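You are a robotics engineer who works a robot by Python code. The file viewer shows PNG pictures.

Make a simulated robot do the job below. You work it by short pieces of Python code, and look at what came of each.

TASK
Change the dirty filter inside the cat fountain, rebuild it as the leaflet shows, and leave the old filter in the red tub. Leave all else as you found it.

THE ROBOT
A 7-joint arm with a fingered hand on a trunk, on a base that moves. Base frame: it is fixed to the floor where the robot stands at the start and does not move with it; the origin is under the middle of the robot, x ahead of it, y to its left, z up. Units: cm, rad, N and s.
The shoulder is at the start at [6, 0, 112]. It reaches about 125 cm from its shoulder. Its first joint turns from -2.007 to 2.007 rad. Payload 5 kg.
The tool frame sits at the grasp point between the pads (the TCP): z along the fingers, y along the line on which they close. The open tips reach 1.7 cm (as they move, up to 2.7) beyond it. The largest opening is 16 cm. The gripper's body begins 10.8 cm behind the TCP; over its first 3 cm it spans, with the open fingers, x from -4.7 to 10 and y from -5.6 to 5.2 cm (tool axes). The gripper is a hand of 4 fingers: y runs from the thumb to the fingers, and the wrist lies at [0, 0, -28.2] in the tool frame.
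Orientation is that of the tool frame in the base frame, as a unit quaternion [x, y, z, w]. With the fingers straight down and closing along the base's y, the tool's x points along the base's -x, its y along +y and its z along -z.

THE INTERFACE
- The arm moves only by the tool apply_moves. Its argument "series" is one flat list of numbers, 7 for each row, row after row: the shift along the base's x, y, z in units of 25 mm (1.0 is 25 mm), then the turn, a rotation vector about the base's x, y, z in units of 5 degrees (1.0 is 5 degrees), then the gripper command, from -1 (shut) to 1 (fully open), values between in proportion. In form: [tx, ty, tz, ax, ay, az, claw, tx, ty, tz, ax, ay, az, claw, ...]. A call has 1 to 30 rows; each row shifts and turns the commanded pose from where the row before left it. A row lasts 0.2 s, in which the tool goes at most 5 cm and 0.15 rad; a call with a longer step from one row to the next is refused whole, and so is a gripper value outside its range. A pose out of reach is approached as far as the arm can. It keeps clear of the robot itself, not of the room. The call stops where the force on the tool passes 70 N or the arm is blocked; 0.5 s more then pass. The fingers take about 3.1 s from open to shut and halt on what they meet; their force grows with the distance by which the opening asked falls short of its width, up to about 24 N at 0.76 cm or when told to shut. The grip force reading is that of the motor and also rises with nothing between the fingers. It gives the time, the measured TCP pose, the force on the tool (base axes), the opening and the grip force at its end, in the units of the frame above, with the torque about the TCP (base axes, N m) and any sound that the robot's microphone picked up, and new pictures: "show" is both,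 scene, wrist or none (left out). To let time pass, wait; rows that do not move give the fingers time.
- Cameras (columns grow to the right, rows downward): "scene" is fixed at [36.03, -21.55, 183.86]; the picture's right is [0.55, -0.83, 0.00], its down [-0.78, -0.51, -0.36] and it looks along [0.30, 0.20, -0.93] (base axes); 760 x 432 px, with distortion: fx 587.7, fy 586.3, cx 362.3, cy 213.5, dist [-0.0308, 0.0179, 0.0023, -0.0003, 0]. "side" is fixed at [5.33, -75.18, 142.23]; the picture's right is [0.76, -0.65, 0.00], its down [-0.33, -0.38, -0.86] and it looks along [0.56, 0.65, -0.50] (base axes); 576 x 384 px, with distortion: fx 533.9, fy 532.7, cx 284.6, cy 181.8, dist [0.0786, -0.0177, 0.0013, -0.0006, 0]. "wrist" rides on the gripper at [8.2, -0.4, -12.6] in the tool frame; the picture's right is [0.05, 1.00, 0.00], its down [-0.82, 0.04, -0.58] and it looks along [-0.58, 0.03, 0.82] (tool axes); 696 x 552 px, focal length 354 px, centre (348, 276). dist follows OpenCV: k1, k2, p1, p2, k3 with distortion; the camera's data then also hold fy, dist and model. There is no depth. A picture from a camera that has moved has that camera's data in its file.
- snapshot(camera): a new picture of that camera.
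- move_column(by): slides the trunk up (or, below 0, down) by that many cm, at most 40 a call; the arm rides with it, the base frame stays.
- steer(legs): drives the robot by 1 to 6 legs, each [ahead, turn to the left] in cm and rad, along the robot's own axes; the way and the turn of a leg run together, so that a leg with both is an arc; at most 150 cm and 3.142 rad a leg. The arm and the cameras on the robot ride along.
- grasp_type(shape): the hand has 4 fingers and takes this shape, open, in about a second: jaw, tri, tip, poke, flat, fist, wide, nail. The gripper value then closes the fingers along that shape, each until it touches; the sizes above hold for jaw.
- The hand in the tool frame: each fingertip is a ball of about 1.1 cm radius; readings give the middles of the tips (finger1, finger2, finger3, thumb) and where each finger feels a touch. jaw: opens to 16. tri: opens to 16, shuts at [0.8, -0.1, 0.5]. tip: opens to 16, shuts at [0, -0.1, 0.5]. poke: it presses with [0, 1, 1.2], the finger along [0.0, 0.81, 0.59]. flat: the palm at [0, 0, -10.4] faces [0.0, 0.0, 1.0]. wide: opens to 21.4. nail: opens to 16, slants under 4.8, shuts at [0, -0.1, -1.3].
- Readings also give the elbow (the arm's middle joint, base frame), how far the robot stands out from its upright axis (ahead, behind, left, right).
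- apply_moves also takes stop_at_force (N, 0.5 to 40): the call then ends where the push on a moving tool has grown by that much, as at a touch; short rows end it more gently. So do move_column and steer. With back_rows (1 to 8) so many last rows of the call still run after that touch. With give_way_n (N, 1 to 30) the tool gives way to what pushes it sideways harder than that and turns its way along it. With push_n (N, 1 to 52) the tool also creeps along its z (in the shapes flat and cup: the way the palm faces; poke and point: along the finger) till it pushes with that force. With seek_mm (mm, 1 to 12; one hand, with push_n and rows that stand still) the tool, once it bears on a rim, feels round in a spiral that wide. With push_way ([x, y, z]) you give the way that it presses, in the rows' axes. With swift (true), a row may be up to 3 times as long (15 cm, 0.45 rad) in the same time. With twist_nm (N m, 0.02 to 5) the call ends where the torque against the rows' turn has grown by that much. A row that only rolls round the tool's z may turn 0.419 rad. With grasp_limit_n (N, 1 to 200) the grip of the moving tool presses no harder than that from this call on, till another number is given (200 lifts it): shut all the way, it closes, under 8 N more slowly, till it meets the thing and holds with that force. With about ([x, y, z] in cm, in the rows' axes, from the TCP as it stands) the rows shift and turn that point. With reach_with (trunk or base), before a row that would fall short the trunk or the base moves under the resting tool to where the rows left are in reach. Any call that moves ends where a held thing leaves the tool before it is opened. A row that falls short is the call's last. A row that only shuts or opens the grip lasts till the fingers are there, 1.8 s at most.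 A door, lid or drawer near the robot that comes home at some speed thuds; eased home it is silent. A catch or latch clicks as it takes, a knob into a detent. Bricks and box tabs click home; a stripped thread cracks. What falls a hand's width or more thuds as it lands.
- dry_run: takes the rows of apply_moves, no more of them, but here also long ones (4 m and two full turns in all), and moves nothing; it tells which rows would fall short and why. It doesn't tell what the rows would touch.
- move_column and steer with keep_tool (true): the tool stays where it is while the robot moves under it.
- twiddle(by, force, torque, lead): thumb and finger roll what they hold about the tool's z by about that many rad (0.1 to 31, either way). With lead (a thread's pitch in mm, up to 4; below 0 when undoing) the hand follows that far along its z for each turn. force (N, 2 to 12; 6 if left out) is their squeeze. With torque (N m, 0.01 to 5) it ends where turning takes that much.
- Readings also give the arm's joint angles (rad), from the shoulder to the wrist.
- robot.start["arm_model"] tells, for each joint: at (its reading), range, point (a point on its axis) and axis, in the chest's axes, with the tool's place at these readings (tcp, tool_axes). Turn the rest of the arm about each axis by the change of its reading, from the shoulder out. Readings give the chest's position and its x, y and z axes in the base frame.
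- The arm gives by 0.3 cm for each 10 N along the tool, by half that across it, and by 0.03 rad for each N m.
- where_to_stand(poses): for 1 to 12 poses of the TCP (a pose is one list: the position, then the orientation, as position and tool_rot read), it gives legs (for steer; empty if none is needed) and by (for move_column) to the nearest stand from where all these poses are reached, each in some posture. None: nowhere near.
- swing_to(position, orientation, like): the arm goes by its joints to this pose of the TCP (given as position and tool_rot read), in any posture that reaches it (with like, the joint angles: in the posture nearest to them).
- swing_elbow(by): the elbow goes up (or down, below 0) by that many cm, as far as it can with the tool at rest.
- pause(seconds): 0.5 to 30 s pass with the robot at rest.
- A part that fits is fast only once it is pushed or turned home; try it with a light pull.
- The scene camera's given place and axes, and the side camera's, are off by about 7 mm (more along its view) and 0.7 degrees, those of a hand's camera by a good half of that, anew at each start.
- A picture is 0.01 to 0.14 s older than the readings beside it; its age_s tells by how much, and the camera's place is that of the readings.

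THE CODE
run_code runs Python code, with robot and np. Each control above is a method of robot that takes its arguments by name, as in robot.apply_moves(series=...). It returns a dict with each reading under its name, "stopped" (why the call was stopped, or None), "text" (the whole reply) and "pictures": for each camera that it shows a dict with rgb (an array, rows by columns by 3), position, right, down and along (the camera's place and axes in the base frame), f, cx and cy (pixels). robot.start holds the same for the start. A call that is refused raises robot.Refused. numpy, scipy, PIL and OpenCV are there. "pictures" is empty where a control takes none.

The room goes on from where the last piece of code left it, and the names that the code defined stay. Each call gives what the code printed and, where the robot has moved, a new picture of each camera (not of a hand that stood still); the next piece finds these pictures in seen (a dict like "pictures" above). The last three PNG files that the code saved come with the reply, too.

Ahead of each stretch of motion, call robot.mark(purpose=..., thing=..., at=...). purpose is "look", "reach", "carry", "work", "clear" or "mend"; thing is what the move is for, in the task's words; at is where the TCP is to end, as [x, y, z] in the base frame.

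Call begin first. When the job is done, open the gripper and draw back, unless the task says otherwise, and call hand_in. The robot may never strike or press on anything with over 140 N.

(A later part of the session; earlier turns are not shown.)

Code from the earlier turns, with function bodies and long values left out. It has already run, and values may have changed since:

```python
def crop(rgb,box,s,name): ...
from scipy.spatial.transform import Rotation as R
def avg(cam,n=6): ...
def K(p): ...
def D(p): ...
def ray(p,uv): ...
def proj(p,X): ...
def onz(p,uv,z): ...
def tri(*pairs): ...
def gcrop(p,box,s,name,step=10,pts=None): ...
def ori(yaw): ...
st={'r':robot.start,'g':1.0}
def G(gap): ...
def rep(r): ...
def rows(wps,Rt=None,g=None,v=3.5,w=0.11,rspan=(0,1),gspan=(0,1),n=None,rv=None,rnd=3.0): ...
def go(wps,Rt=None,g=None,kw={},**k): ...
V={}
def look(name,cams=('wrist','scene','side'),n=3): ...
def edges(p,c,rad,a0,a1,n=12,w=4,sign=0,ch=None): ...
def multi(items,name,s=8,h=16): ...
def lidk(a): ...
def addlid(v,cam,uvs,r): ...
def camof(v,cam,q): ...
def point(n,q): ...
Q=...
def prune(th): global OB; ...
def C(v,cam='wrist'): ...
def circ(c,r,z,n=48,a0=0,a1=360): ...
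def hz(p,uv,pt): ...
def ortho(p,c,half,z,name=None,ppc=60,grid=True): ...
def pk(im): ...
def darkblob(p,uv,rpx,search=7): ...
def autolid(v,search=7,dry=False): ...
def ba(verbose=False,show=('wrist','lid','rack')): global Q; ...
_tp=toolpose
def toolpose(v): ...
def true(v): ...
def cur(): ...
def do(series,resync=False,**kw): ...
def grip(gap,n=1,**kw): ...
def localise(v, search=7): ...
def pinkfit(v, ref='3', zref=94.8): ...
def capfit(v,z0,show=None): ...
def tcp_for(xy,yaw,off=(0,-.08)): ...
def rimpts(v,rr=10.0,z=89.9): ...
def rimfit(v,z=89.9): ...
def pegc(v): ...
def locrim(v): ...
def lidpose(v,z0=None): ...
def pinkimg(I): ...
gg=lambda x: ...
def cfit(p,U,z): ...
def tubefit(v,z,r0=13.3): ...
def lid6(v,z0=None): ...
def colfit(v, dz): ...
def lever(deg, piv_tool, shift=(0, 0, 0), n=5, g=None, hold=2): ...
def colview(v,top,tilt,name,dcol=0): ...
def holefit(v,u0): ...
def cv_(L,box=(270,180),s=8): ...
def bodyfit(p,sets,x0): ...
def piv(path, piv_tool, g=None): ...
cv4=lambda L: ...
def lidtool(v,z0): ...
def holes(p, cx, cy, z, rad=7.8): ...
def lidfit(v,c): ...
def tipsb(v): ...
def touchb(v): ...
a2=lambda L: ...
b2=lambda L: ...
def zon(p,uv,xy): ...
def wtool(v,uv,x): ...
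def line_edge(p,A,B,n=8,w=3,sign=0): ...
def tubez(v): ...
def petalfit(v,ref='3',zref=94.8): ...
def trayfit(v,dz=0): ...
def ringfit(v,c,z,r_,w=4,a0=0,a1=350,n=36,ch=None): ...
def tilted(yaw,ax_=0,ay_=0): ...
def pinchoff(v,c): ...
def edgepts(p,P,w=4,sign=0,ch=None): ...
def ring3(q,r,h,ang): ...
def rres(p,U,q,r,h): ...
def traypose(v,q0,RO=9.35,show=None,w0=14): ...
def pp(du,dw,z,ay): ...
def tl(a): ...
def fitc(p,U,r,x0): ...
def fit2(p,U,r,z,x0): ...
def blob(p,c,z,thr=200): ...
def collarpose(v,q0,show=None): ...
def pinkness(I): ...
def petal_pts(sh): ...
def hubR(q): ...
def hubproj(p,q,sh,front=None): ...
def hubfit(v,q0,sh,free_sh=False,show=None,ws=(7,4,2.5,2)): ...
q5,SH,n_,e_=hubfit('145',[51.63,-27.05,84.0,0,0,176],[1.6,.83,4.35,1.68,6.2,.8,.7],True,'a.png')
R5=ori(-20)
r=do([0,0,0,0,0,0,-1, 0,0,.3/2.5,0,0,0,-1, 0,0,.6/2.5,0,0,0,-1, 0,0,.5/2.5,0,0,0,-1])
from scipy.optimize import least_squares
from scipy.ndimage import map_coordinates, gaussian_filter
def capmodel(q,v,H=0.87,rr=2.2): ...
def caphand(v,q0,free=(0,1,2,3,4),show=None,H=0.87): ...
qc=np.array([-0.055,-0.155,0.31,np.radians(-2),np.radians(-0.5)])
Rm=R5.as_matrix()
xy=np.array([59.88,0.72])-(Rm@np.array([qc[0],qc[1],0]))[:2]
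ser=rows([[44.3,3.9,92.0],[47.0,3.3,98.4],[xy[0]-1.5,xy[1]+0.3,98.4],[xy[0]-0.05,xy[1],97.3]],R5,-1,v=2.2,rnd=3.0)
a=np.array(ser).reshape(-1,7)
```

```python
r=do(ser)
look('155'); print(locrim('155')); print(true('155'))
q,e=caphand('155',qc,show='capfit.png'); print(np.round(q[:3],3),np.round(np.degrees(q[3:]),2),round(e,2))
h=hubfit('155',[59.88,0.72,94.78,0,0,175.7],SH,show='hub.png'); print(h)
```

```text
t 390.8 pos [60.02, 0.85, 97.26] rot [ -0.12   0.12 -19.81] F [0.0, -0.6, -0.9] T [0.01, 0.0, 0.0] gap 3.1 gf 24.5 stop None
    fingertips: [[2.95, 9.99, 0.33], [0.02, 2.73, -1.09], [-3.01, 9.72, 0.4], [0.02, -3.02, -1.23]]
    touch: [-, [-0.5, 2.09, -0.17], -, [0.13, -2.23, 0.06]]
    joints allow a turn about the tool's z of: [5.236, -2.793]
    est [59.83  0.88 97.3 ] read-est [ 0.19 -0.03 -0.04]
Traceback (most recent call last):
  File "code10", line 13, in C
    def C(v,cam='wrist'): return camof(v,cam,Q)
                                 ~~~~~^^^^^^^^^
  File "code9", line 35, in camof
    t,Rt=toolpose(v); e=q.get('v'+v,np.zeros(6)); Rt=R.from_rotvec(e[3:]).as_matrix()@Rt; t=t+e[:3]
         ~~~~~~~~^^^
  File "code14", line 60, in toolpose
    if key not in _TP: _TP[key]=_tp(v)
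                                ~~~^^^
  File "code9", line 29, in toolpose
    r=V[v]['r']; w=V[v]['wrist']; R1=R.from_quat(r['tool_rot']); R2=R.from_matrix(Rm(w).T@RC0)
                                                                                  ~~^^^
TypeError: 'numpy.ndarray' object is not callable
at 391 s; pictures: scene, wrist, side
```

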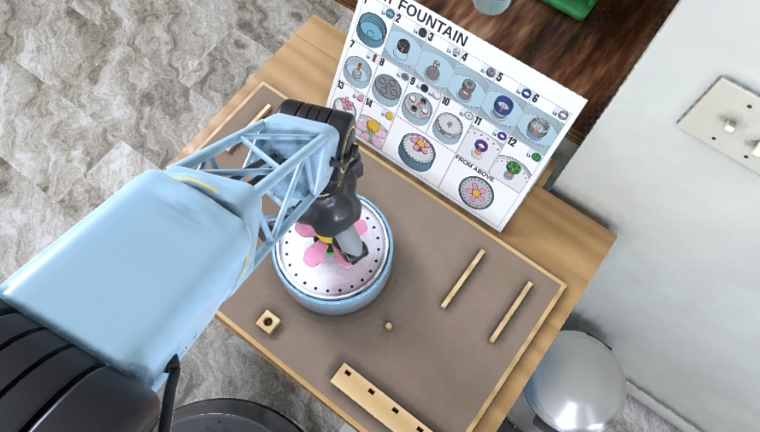

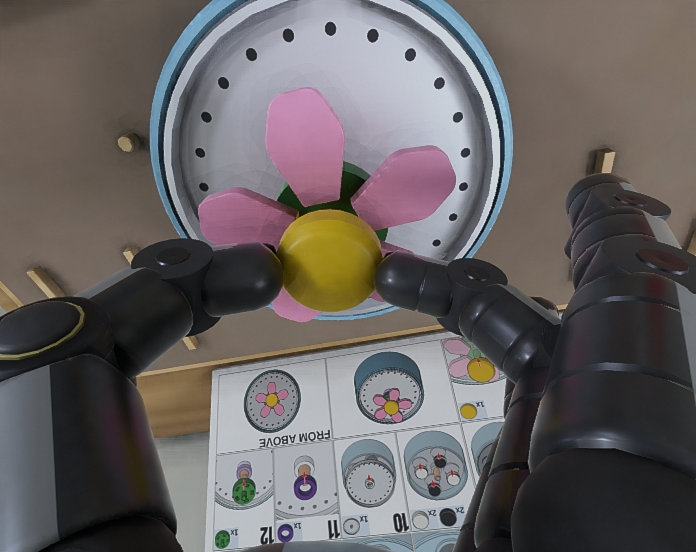

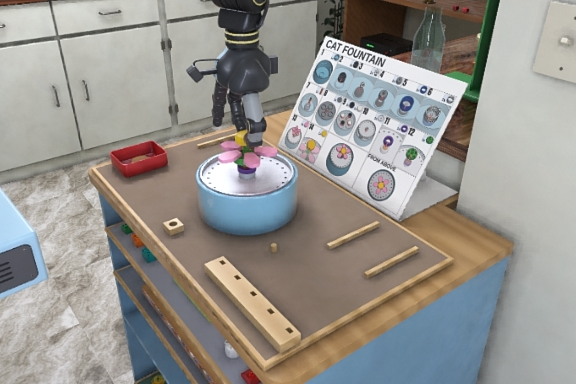

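```python
def Rm(p): return np.array([p['right'],p['down'],p['along']],float)
print(_tp('154')[0]-toolpose('154')[0], np.abs(_tp('154')[1]-toolpose('154')[1]).max())
print(locrim('155')); print(true('155'))
q_,e_=caphand('155',qc,show='capfit.png'); print(np.round(q_[:3],3),np.round(np.degrees(q_[3:]),2),round(e_,2))
h_=hubfit('155',[59.88,0.72,94.78,0,0,175.7],SH,show='hub.png'); print(h_)
```

```text
[0. 0. 0.] 0.0
[59.96  0.9  97.18]
[59.96  0.9  97.18]
[-0.04 -0.04  0.38] [-1.02 -1.  ] 0.66
(array([ 59.87,   0.74,  94.78,  -0.08,   0.27, 175.87]), array([1.53, 0.82, 4.24, 1.7 , 6.01, 0.89, 0.49]), 71, 0.26)
at 391 s; pictures: capfit.png, hub.png
```

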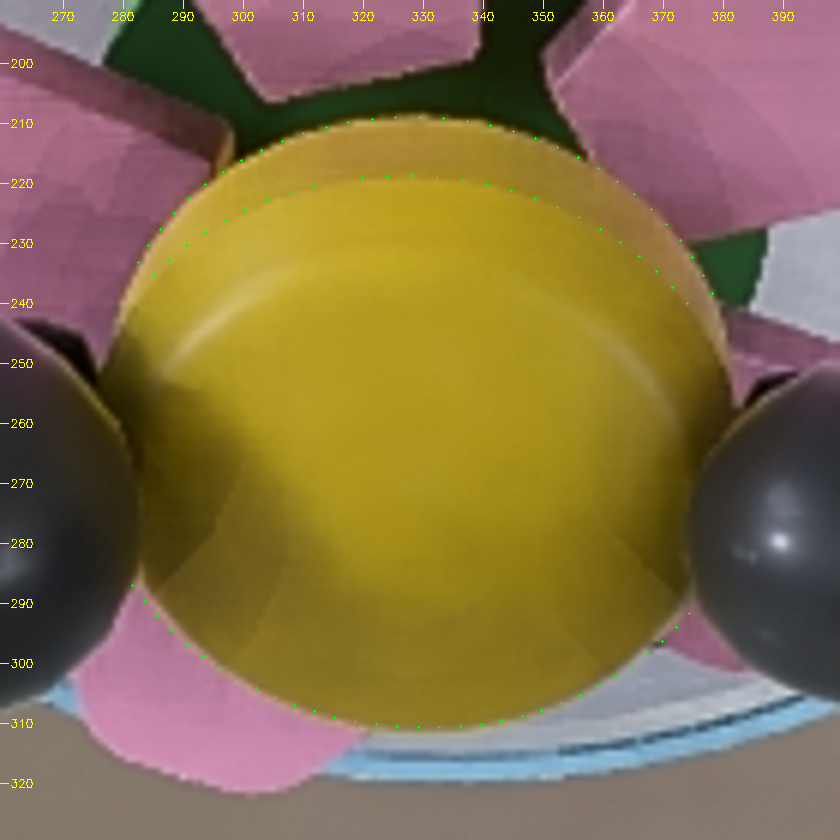

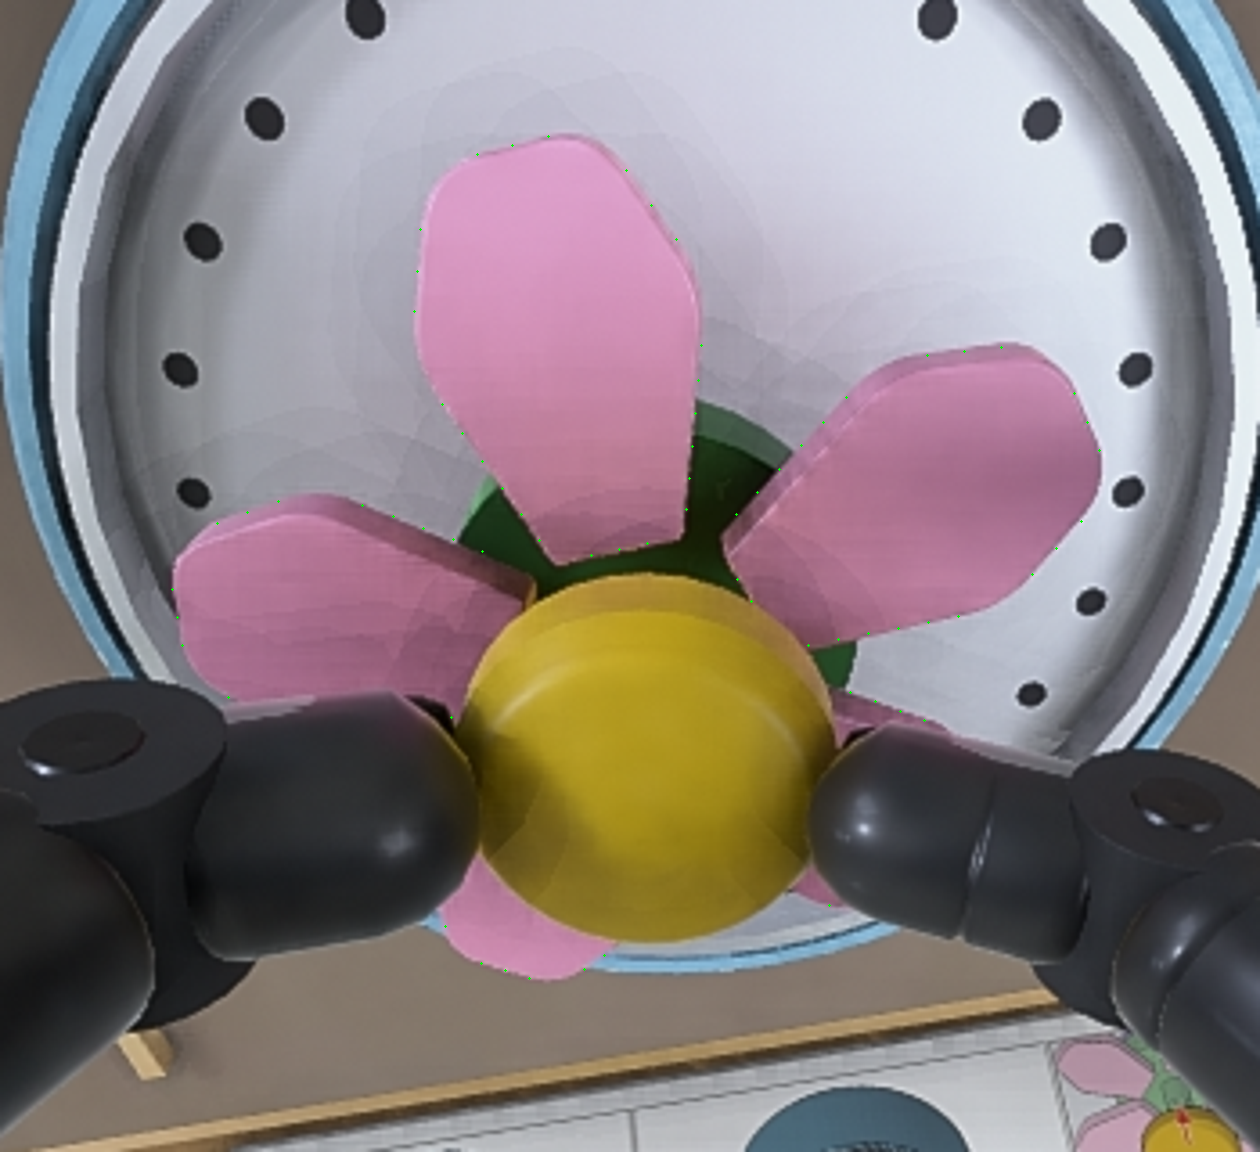

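```python
def capworld(v,q0):
    q_,e_=caphand(v,q0); tp,Rt=toolpose(v)
    cw=tp+Rt@q_[:3]; ax=-(Rt@R.from_rotvec([q_[3],q_[4],0]).as_matrix()[:,2])
    return q_,cw,ax
q_,cw,ax=capworld('155',qc); print(cw,ax, Q['v155'], toolpose('155')[0])
```

```text
[59.98  0.77 96.86] [-0.02 -0.01  1.  ] [ 0.    0.07 -0.06  0.   -0.   -0.  ] [59.96  0.83 97.24]
at 391 s; pictures: none, as the robot has not moved
```

```python
d_=np.array([-0.13,-0.03,-0.66])/2.5
r=do(list(d_*0.5)+[0,0,0,-1]+list(d_*0.5)+[0,0,0,-1],stop_at_force=3)
look('156'); print(locrim('156'))
q_,cw,ax=capworld('156',q_); print('cap',cw,ax,np.round(q_,3))
h_=hubfit('156',[59.88,0.72,94.78,0,0,175.7],SH); print(h_[0],h_[2:])
```

```text
t 391.5 pos [59.81, 0.88, 96.62] rot [  0.     0.12 -19.81] F [-0.4, -0.7, -1.1] T [-0.02, 0.04, -0.01] gap 3.1 gf 23.6 stop None
    fingertips: [[2.95, 9.99, 0.33], [0.02, 2.73, -1.09], [-3.01, 9.72, 0.4], [0.02, -3.02, -1.23]]
    touch: [-, [-0.35, 2.01, -0.2], -, [0.26, -2.34, -0.12]]
    joints allow a turn about the tool's z of: [5.236, -2.793]
    est [59.7   0.85 96.64] read-est [ 0.11  0.03 -0.02]
[59.83  0.87 96.59]
cap [59.86  0.75 96.25] [-0.02  0.    1.  ] [-0.1  -0.06  0.38 -0.   -0.02]
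[ 59.86   0.74  94.76  -0.05   0.17 175.96] (66, 0.26)
at 392 s; pictures: scene, wrist, side
```

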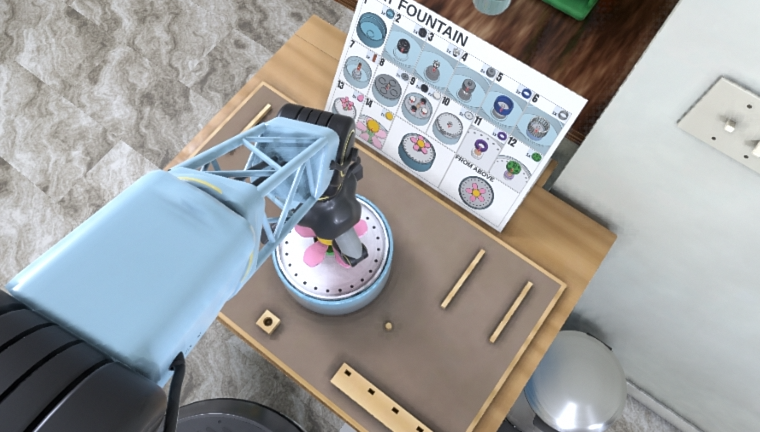

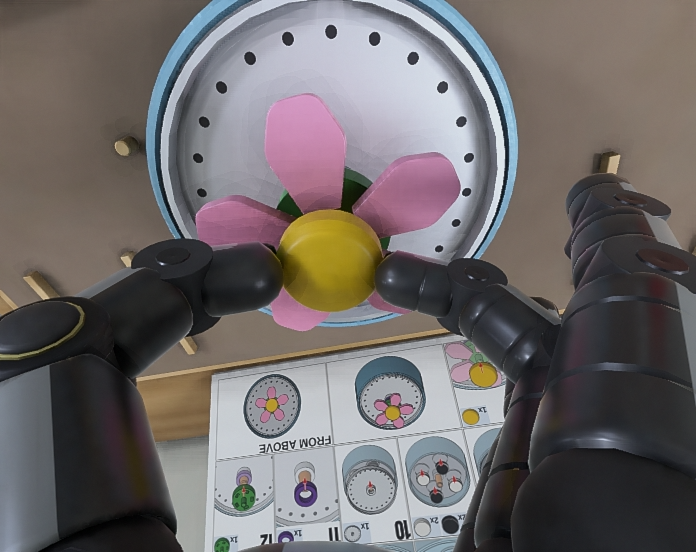

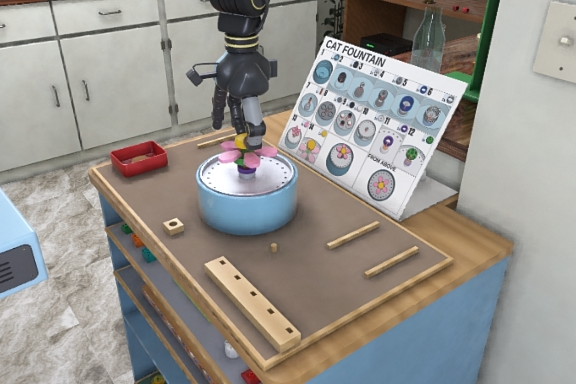

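```python
robot.mark(purpose='work',thing='yellow cap',at=[59.85,0.87,95.3])
r=do([0,0,-0.16/2.5,0,0,0,-1]*9,stop_at_force=4)
print([l for l in r['text'].split('\n') if 'heard' in l or 'stop' in l])
look('157'); print(locrim('157'))
q_,cw,ax=capworld('157',q_); print('cap',cw,ax,np.round(q_,3))
h_=hubfit('157',[59.88,0.72,94.78,0,0,175.7],SH); print(h_[0],h_[2:])
gcrop(C('157','side'),(190,100,310,200),8,'side.png',20)
```

```text
t 393.9 pos [59.81, 0.87, 95.46] rot [ -0.12   0.12 -19.81] F [0.4, -0.1, 1.4] T [-0.01, 0.0, 0.01] gap 3.11 gf 23.7 stop stopped in row 9: the force on the tool changed by as much as was asked; the commanded pose now lies on the row's line, as far along as the tool got
    fingertips: [[2.95, 9.99, 0.33], [0.02, 2.73, -1.09], [-3.01, 9.72, 0.4], [0.02, -3.02, -1.23]]
    touch: [-, [-0.4, 2.11, -0.28], -, [0.2, -2.28, -0.25]]
    joints allow a turn about the tool's z of: [5.236, -2.793]
    stopped in row 9: the force on the tool changed by as much as was asked; the commanded pose now lies on the row's line, as far along as the tool got
    est [59.81  0.87 95.46] read-est [0. 0. 0.]
["stopped in row 9: the force on the tool changed by as much as was asked; the commanded pose now lies on the row's line, as far along as the tool got"]
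[59.88  0.84 95.52]
cap [59.92  0.73 95.19] [-0.01  0.01  1.  ] [-0.12 -0.11  0.32  0.01 -0.01]
[ 59.87   0.75  94.76  -0.31   0.33 175.79] (63, 0.23)
at 394 s; pictures: scene, wrist, side, side.png
```

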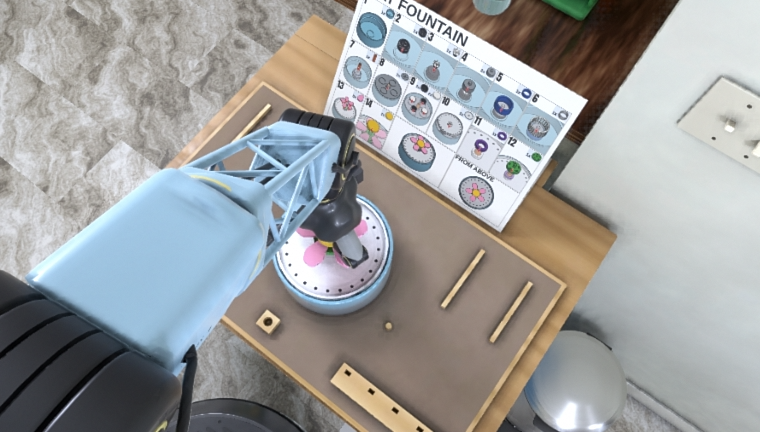

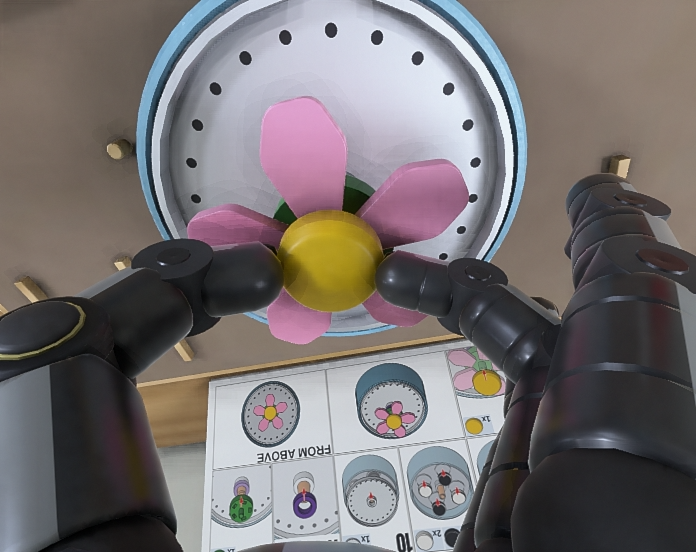

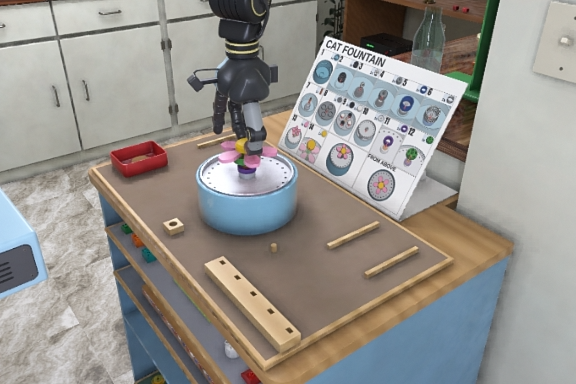

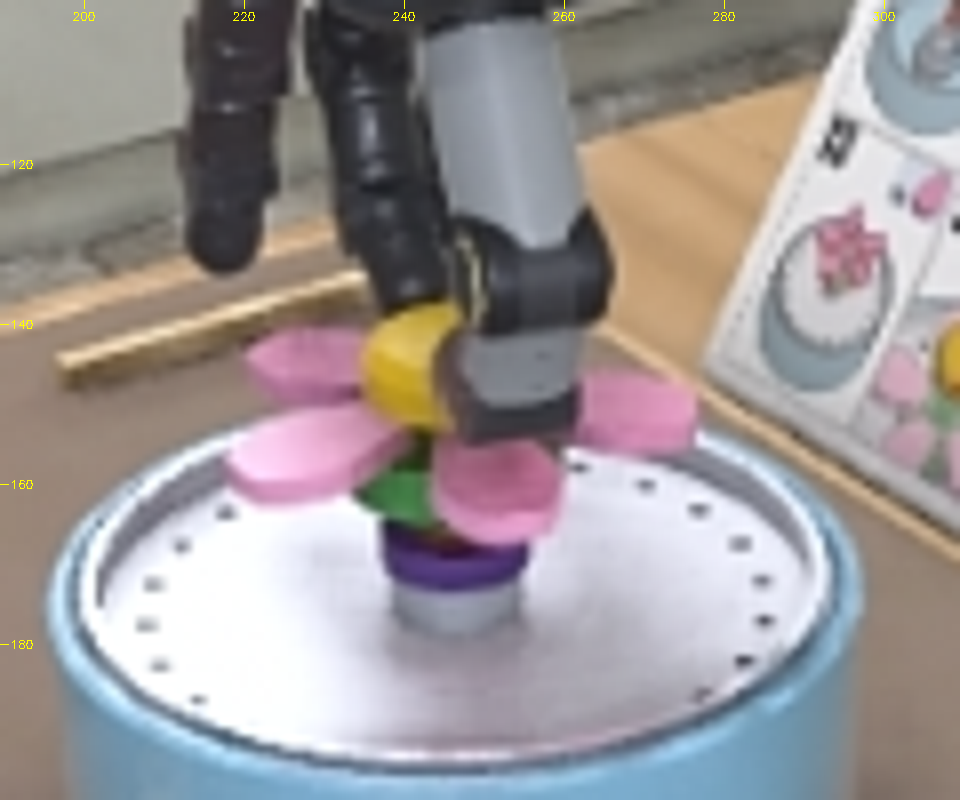

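```python
r=do([0,0,-0.09/2.5,0,0,0,-1]*6,stop_at_force=9)
print([l for l in r['text'].split('\n') if 'heard' in l or 'stop' in l])
look('158'); print(locrim('158'))
q_,cw,ax=capworld('158',q_); print('cap',cw,ax,np.round(q_,3))
h_=hubfit('158',[59.88,0.72,94.78,0,0,175.7],SH); print(h_[0],h_[2:])
gcrop(C('158','side'),(190,100,310,200),8,'side.png',20)
```

```text
t 395.7 pos [59.79, 0.89, 95.49] rot [ -0.12   0.   -19.81] F [0.1, 0.3, 1.2] T [0.02, 0.01, 0.0] gap 3.14 gf 24.1 stop stopped in row 6: the force on the tool changed by as much as was asked; the commanded pose now lies on the row's line, as far along as the tool got
    fingertips: [[2.95, 9.99, 0.33], [0.02, 2.73, -1.09], [-3.01, 9.72, 0.4], [0.02, -3.11, -1.5]]
    touch: [-, [-0.39, 2.12, -0.18], -, [0.15, -2.18, -0.19]]
    joints allow a turn about the tool's z of: [5.236, -2.793]
    stopped in row 6: the force on the tool changed by as much as was asked; the commanded pose now lies on the row's line, as far along as the tool got
    est [59.79  0.89 95.49] read-est [0. 0. 0.]
["stopped in row 6: the force on the tool changed by as much as was asked; the commanded pose now lies on the row's line, as far along as the tool got"]
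[59.85  0.9  95.51]
cap [59.89  0.79 95.18] [-0.01  0.02  1.  ] [-0.13 -0.01  0.3   0.01 -0.01]
[ 59.85   0.77  94.76  -0.42   0.22 175.83] (64, 0.28)
at 396 s; pictures: scene, wrist, side, side.png
```

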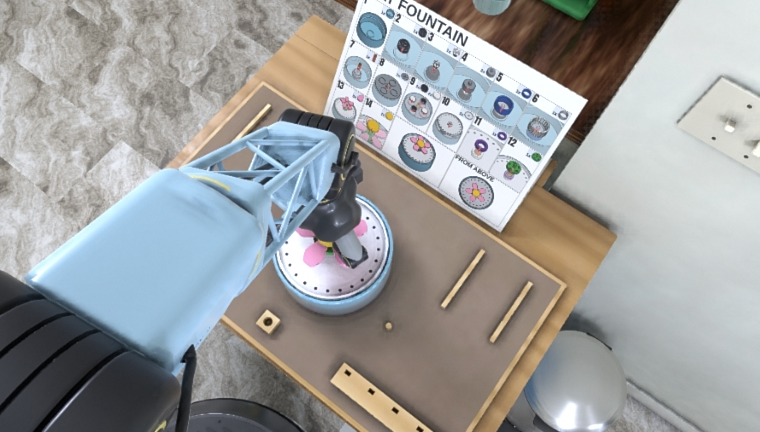

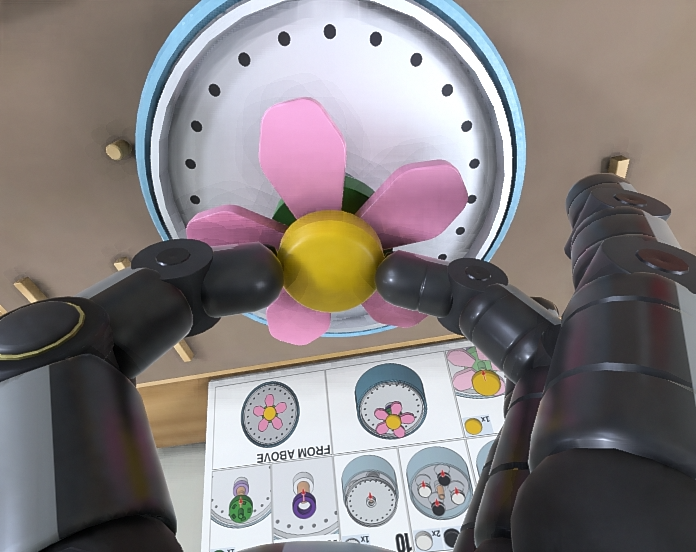

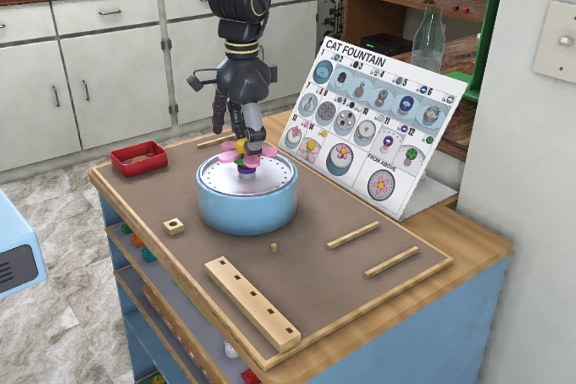

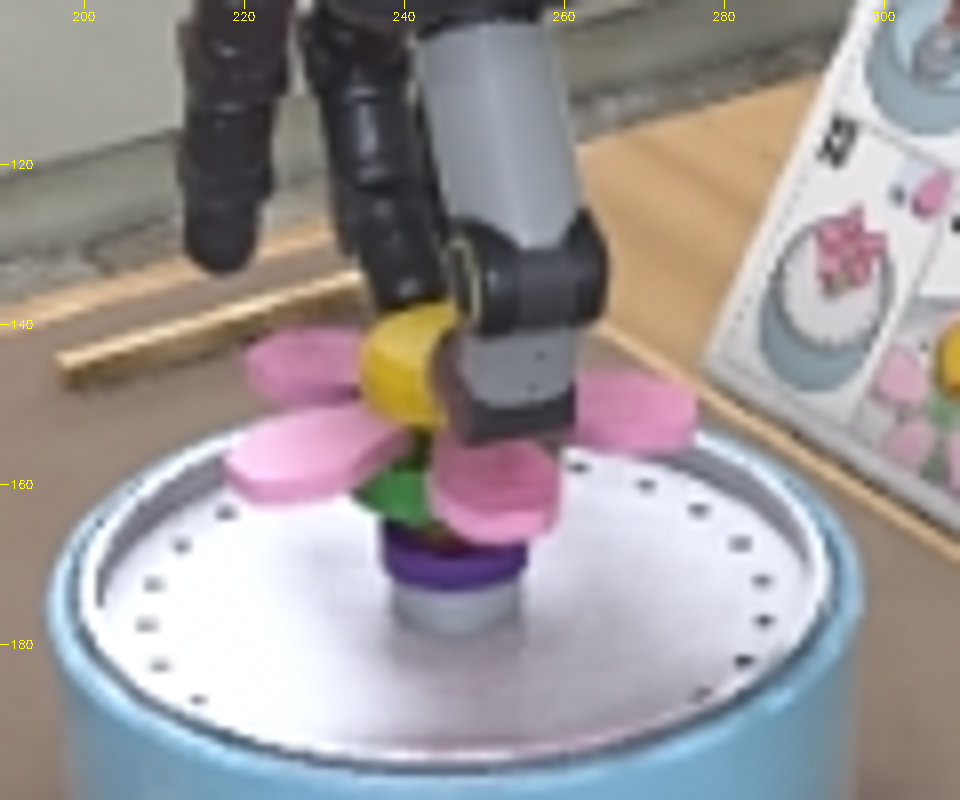

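```python
print([(k,np.round(V[k]['r']['position'],1).tolist(),V[k]['r'].get('finger_gap')) for k in list(V)[:30] if 'r' in V[k]])
import dis
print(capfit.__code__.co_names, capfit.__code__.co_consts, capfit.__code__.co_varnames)
for v_ in ('157','158'):
    try: print(v_,capfit(v_,95.1))
    except Exception as ex: print(ex)
```

```text
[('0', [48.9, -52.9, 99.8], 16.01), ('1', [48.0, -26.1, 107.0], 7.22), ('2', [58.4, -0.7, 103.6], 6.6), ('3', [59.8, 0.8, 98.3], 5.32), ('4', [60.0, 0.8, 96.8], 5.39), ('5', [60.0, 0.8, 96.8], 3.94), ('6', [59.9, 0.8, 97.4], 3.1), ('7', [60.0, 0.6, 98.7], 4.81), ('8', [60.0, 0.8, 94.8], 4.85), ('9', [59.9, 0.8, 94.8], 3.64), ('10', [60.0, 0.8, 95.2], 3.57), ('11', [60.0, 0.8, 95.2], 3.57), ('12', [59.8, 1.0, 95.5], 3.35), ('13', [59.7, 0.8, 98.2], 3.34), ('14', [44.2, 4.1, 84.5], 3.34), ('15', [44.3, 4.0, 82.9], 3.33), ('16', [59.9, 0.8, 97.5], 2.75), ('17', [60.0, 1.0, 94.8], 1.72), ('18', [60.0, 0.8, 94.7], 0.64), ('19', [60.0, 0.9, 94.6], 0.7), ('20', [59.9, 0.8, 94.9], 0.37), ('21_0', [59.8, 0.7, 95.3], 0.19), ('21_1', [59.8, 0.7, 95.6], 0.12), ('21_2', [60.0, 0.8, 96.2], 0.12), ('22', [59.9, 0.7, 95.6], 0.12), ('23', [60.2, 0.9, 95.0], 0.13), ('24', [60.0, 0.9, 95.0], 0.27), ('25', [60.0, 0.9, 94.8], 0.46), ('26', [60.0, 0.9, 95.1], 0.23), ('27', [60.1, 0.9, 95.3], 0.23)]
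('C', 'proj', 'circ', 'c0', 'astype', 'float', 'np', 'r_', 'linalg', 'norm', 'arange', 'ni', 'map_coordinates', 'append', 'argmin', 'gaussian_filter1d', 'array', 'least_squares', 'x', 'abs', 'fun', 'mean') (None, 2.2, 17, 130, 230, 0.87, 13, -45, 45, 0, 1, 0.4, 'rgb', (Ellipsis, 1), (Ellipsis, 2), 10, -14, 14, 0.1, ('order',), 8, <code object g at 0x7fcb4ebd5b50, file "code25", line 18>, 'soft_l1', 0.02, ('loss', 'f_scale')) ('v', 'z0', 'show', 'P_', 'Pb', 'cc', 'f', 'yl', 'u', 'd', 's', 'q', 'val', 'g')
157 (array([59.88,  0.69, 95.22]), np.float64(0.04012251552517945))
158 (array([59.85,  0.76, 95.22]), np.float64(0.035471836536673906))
at 396 s; pictures: none, as the robot has not moved
```

```python
for v_,z0 in (('3',95.03),('4',95.03),('8',95.03),('9',95.03),('11',95.3),('157',95.2),('158',95.2)):
    try:
        tp,Rt=toolpose(v_)
        q0=np.r_[Rt.T@(np.array([59.89,0.73,z0])-tp),0,0]
        qq,ee=caphand(v_,q0,show='c_%s.png'%v_ if v_ in('4','8','158') else None)
        cw_=tp+Rt@qq[:3]
        hh=hubfit(v_,[59.88,0.72,94.78,0,0,175.7],SH)
        print(v_,'tcp',np.round(true(v_),2),'cap',np.round(cw_,2),np.round(np.degrees(qq[3:]),1),round(ee,2),'hub',np.round(hh[0],2),hh[2:],'dz',round(cw_[2]-hh[0][2],2), 'capfit',capfit(v_,z0)[0], 'yaw',np.round(np.degrees(np.arctan2(Rt[0,1],Rt[1,1])),1))
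    except Exception as ex: print(v_,ex)
```

```text
3 tcp [59.82  0.71 98.41] cap [59.92  0.73 94.96] [ 0.4 -0. ] 0.38 hub [ 59.87   0.73  94.83  -0.15  -0.16 175.76] (84, 0.19) dz 0.13 capfit [59.93  0.7  94.91] yaw 0.0
4 tcp [59.97  0.78 96.69] cap [59.92  0.76 95.02] [ 0.6 -0.2] 0.46 hub [ 59.88   0.76  94.84  -0.38  -0.21 175.72] (68, 0.17) dz 0.18 capfit [59.91  0.75 95.03] yaw -0.0
8 tcp [59.82  0.72 94.74] cap [59.91  0.78 95.09] [ 0.5 -0.6] 0.58 hub [ 59.91   0.8   94.78  -0.39  -0.46 174.97] (63, 0.17) dz 0.31 capfit [59.86  0.77 95.14] yaw 0.0
9 tcp [59.9   0.78 94.77] cap [59.91  0.73 95.1 ] [ 0.  -0.7] 0.54 hub [ 59.91   0.75  94.79  -0.18  -0.58 174.33] (64, 0.19) dz 0.31 capfit [59.85  0.72 95.16] yaw -0.0
11 tcp [59.92  0.76 95.21] cap [59.92  0.74 95.46] [-0.5 -0.5] 0.54 hub [ 59.92   0.76  95.15   0.17  -0.35 174.21] (63, 0.18) dz 0.31 capfit [59.87  0.73 95.52] yaw 0.0
157 tcp [59.88  0.84 95.52] cap [59.92  0.73 95.19] [ 0.4 -0.5] 0.45 hub [ 59.87   0.75  94.76  -0.31   0.33 175.79] (63, 0.23) dz 0.44 capfit [59.89  0.68 95.2 ] yaw 19.8
158 tcp [59.85  0.9  95.51] cap [59.89  0.79 95.18] [ 0.7 -0.6] 0.53 hub [ 59.85   0.77  94.76  -0.42   0.22 175.83] (64, 0.28) dz 0.42 capfit [59.85  0.76 95.22] yaw 19.8
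at 396 s; pictures: c_4.png, c_8.png, c_158.png
```

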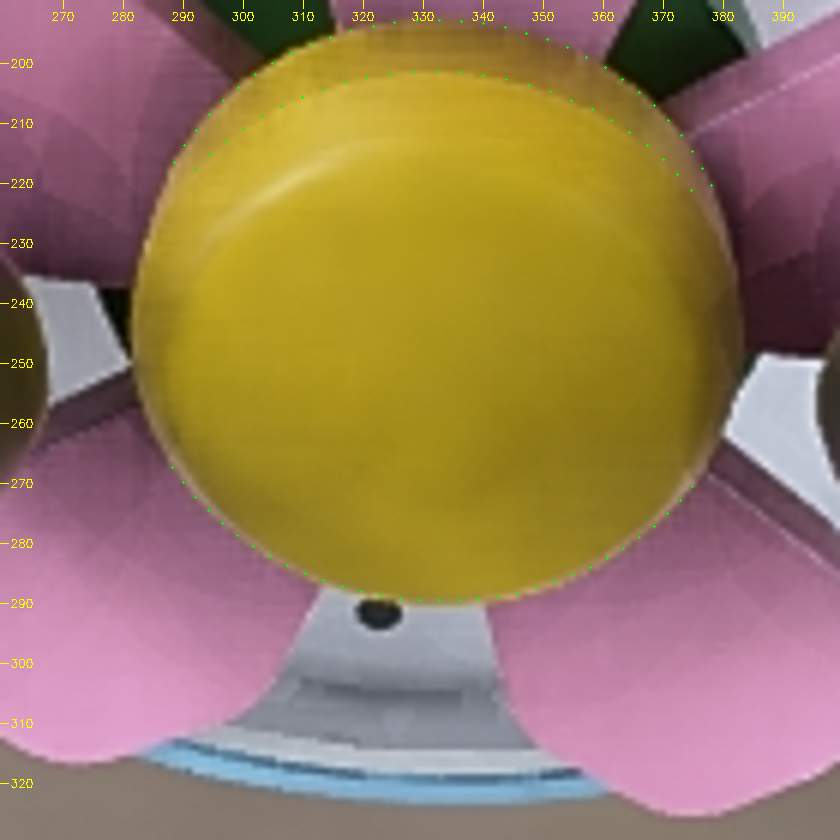

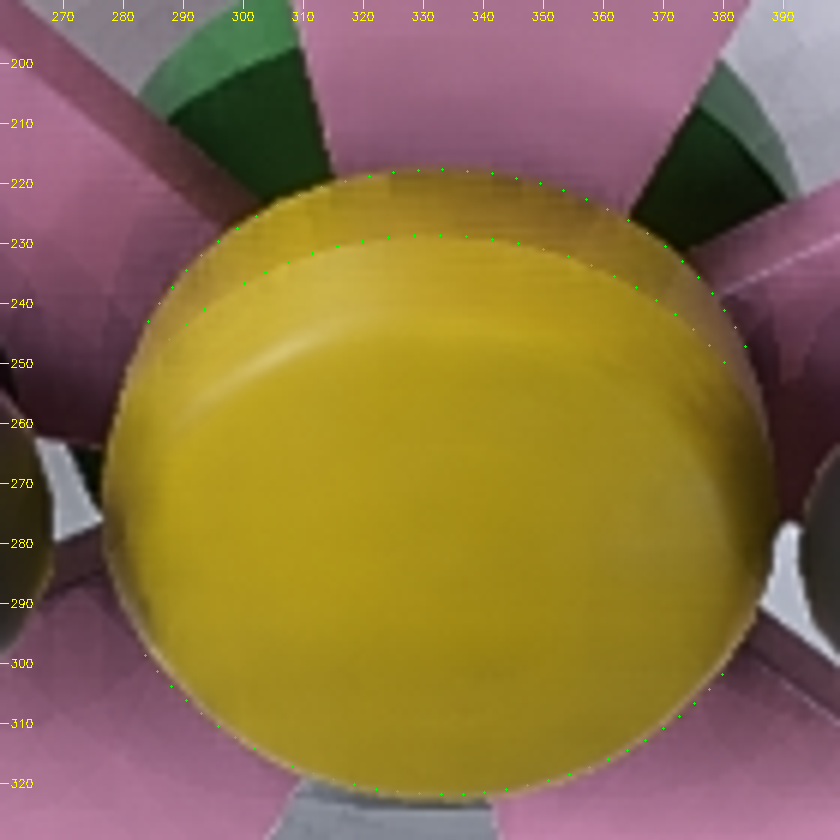

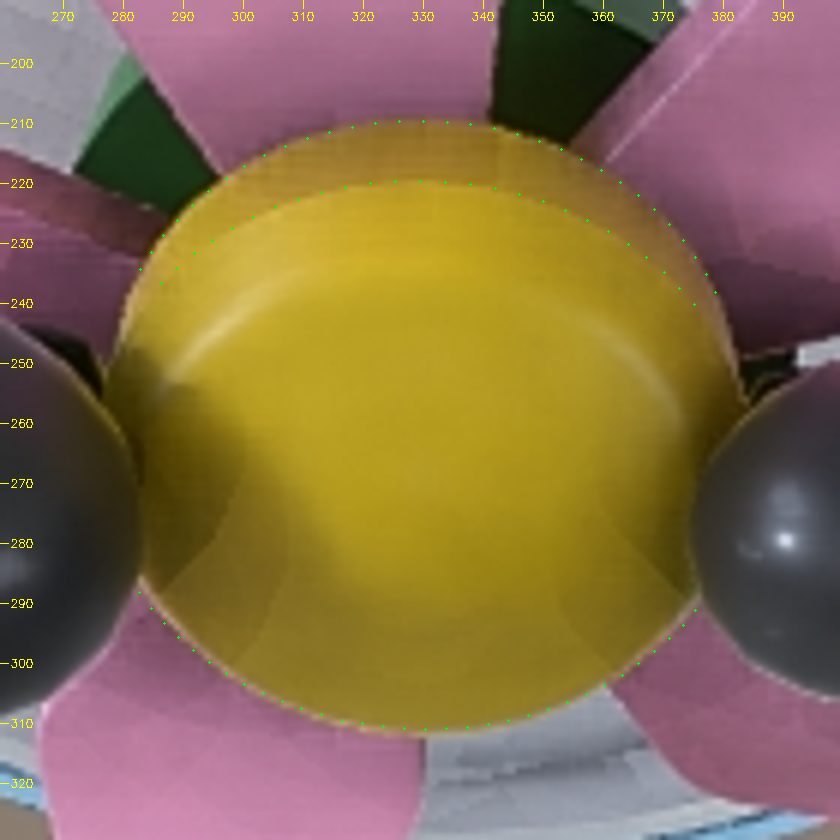

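```python
r=do([0,0,-0.11/2.5,0,0,0,-1]*9,stop_at_force=16)
print([l for l in r['text'].split('\n') if 'heard' in l or 'stop' in l])
look('159'); print(locrim('159'))
q_,cw,ax=capworld('159',q_); print('cap',cw,ax,np.round(q_,3))
h_=hubfit('159',[59.88,0.72,94.78,0,0,175.7],SH); print(h_[0],h_[2:],'dz',cw[2]-h_[0][2])
gcrop(C('159','side'),(190,100,310,200),8,'side.png',20)
```

```text
t 397.9 pos [59.82, 0.88, 95.39] rot [ -0.12   0.12 -19.81] F [-0.5, -0.1, 3.4] T [-0.04, 0.04, -0.01] gap 3.15 gf 23.8 stop stopped in row 8: the force on the tool changed by as much as was asked; the commanded pose now lies on the row's line, as far along as the tool got
    fingertips: [[2.95, 9.99, 0.33], [0.02, 2.73, -1.09], [-3.01, 9.72, 0.4], [0.02, -3.11, -1.5]]
    touch: [-, [-0.43, 1.91, -0.22], -, [0.18, -2.29, -0.2]]
    joints allow a turn about the tool's z of: [5.236, -2.793]
    heard: snap
    stopped in row 8: the force on the tool changed by as much as was asked; the commanded pose now lies on the row's line, as far along as the tool got
    est [59.82  0.88 95.39] read-est [0. 0. 0.]
['heard: snap', "stopped in row 8: the force on the tool changed by as much as was asked; the commanded pose now lies on the row's line, as far along as the tool got"]
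[59.88  0.88 95.38]
cap [59.9   0.71 95.08] [-0.    0.01  1.  ] [-0.15 -0.14  0.3   0.   -0.01]
[ 59.88   0.72  94.81  -0.13  -0.09 175.81] (65, 0.19) dz 0.2653647750980923
at 398 s; pictures: scene, wrist, side, side.png
```

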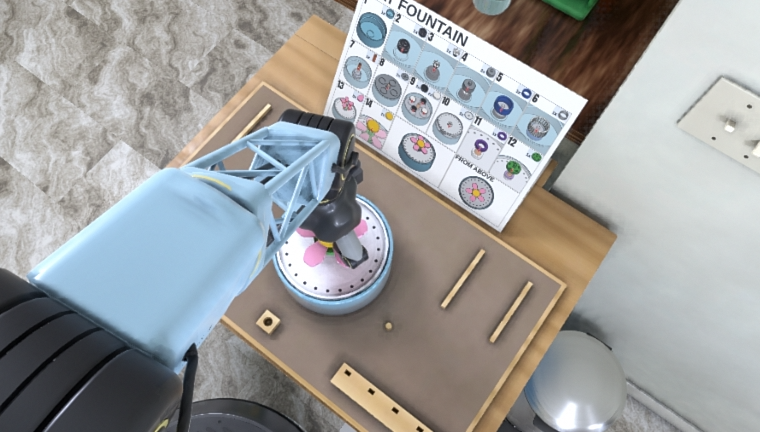

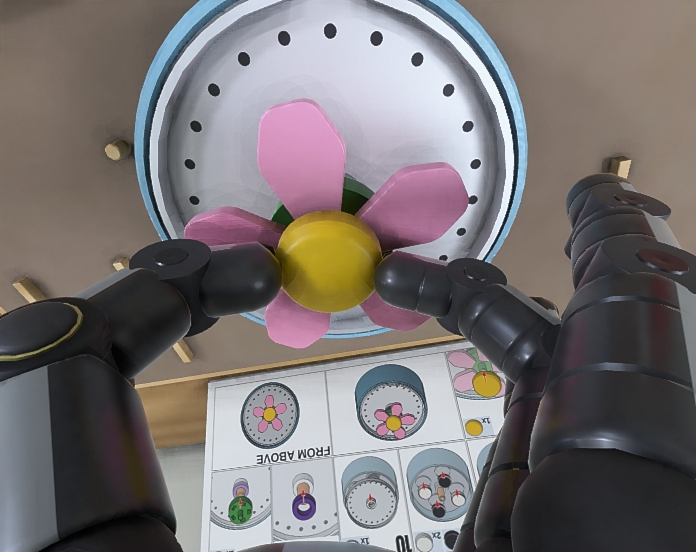

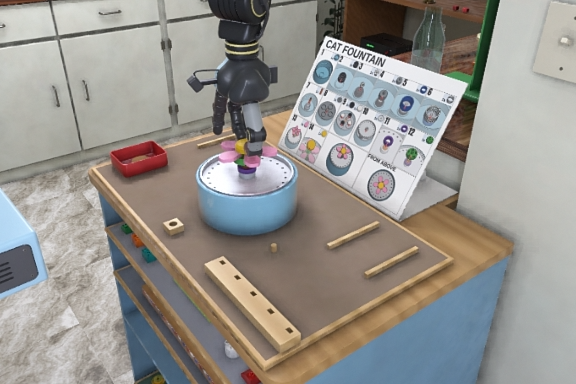

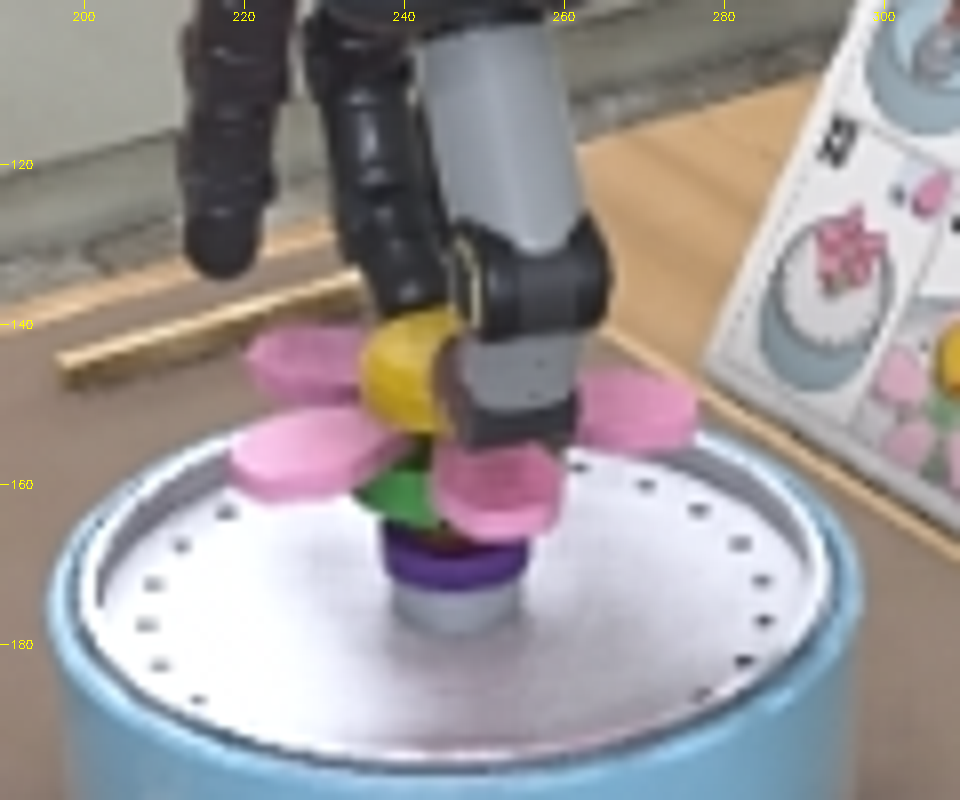

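```python
robot.mark(purpose='clear',thing='yellow cap',at=[59.85,0.88,99.5])
r=do([0,0,0,0,0,0,G(4.6)])
print([l for l in r['text'].split('\n') if 'heard' in l or 'stop' in l])
look('160'); print(locrim('160'))
q_,cw,ax=capworld('160',q_); print('cap',cw,ax,np.round(q_,3))
h_=hubfit('160',[59.88,0.72,94.78,0,0,175.7],SH); print(h_[0],h_[2:],'dz',cw[2]-h_[0][2])
gcrop(C('160','wrist'),(200,150,460,360),4,'cap.png',20)
```

```text
t 399.4 pos [59.85, 0.97, 95.19] rot [ -0.12   0.   -19.81] F [-0.8, -1.0, 0.1] T [0.0, -0.01, -0.03] gap 4.89 gf 0.0 stop None
    mean force: [-0.1, 0.15, 1.44]
    fingertips: [[3.0, 12.29, -1.29], [0.0, 3.42, -1.04], [-3.0, 12.32, -1.36], [0.02, -3.6, -1.43]]
    joints allow a turn about the tool's z of: [5.236, -2.793]
    est [59.82  0.88 95.39] read-est [ 0.03  0.09 -0.2 ]
[]
[59.86  0.9  95.26]
cap [59.86  0.74 95.08] [-0.01  0.01  1.  ] [-0.04 -0.13  0.15  0.01 -0.01]
[ 59.85   0.75  94.81  -0.31  -0.21 175.85] (66, 0.2) dz 0.2658824485376954
at 399 s; pictures: scene, wrist, side, cap.png
```

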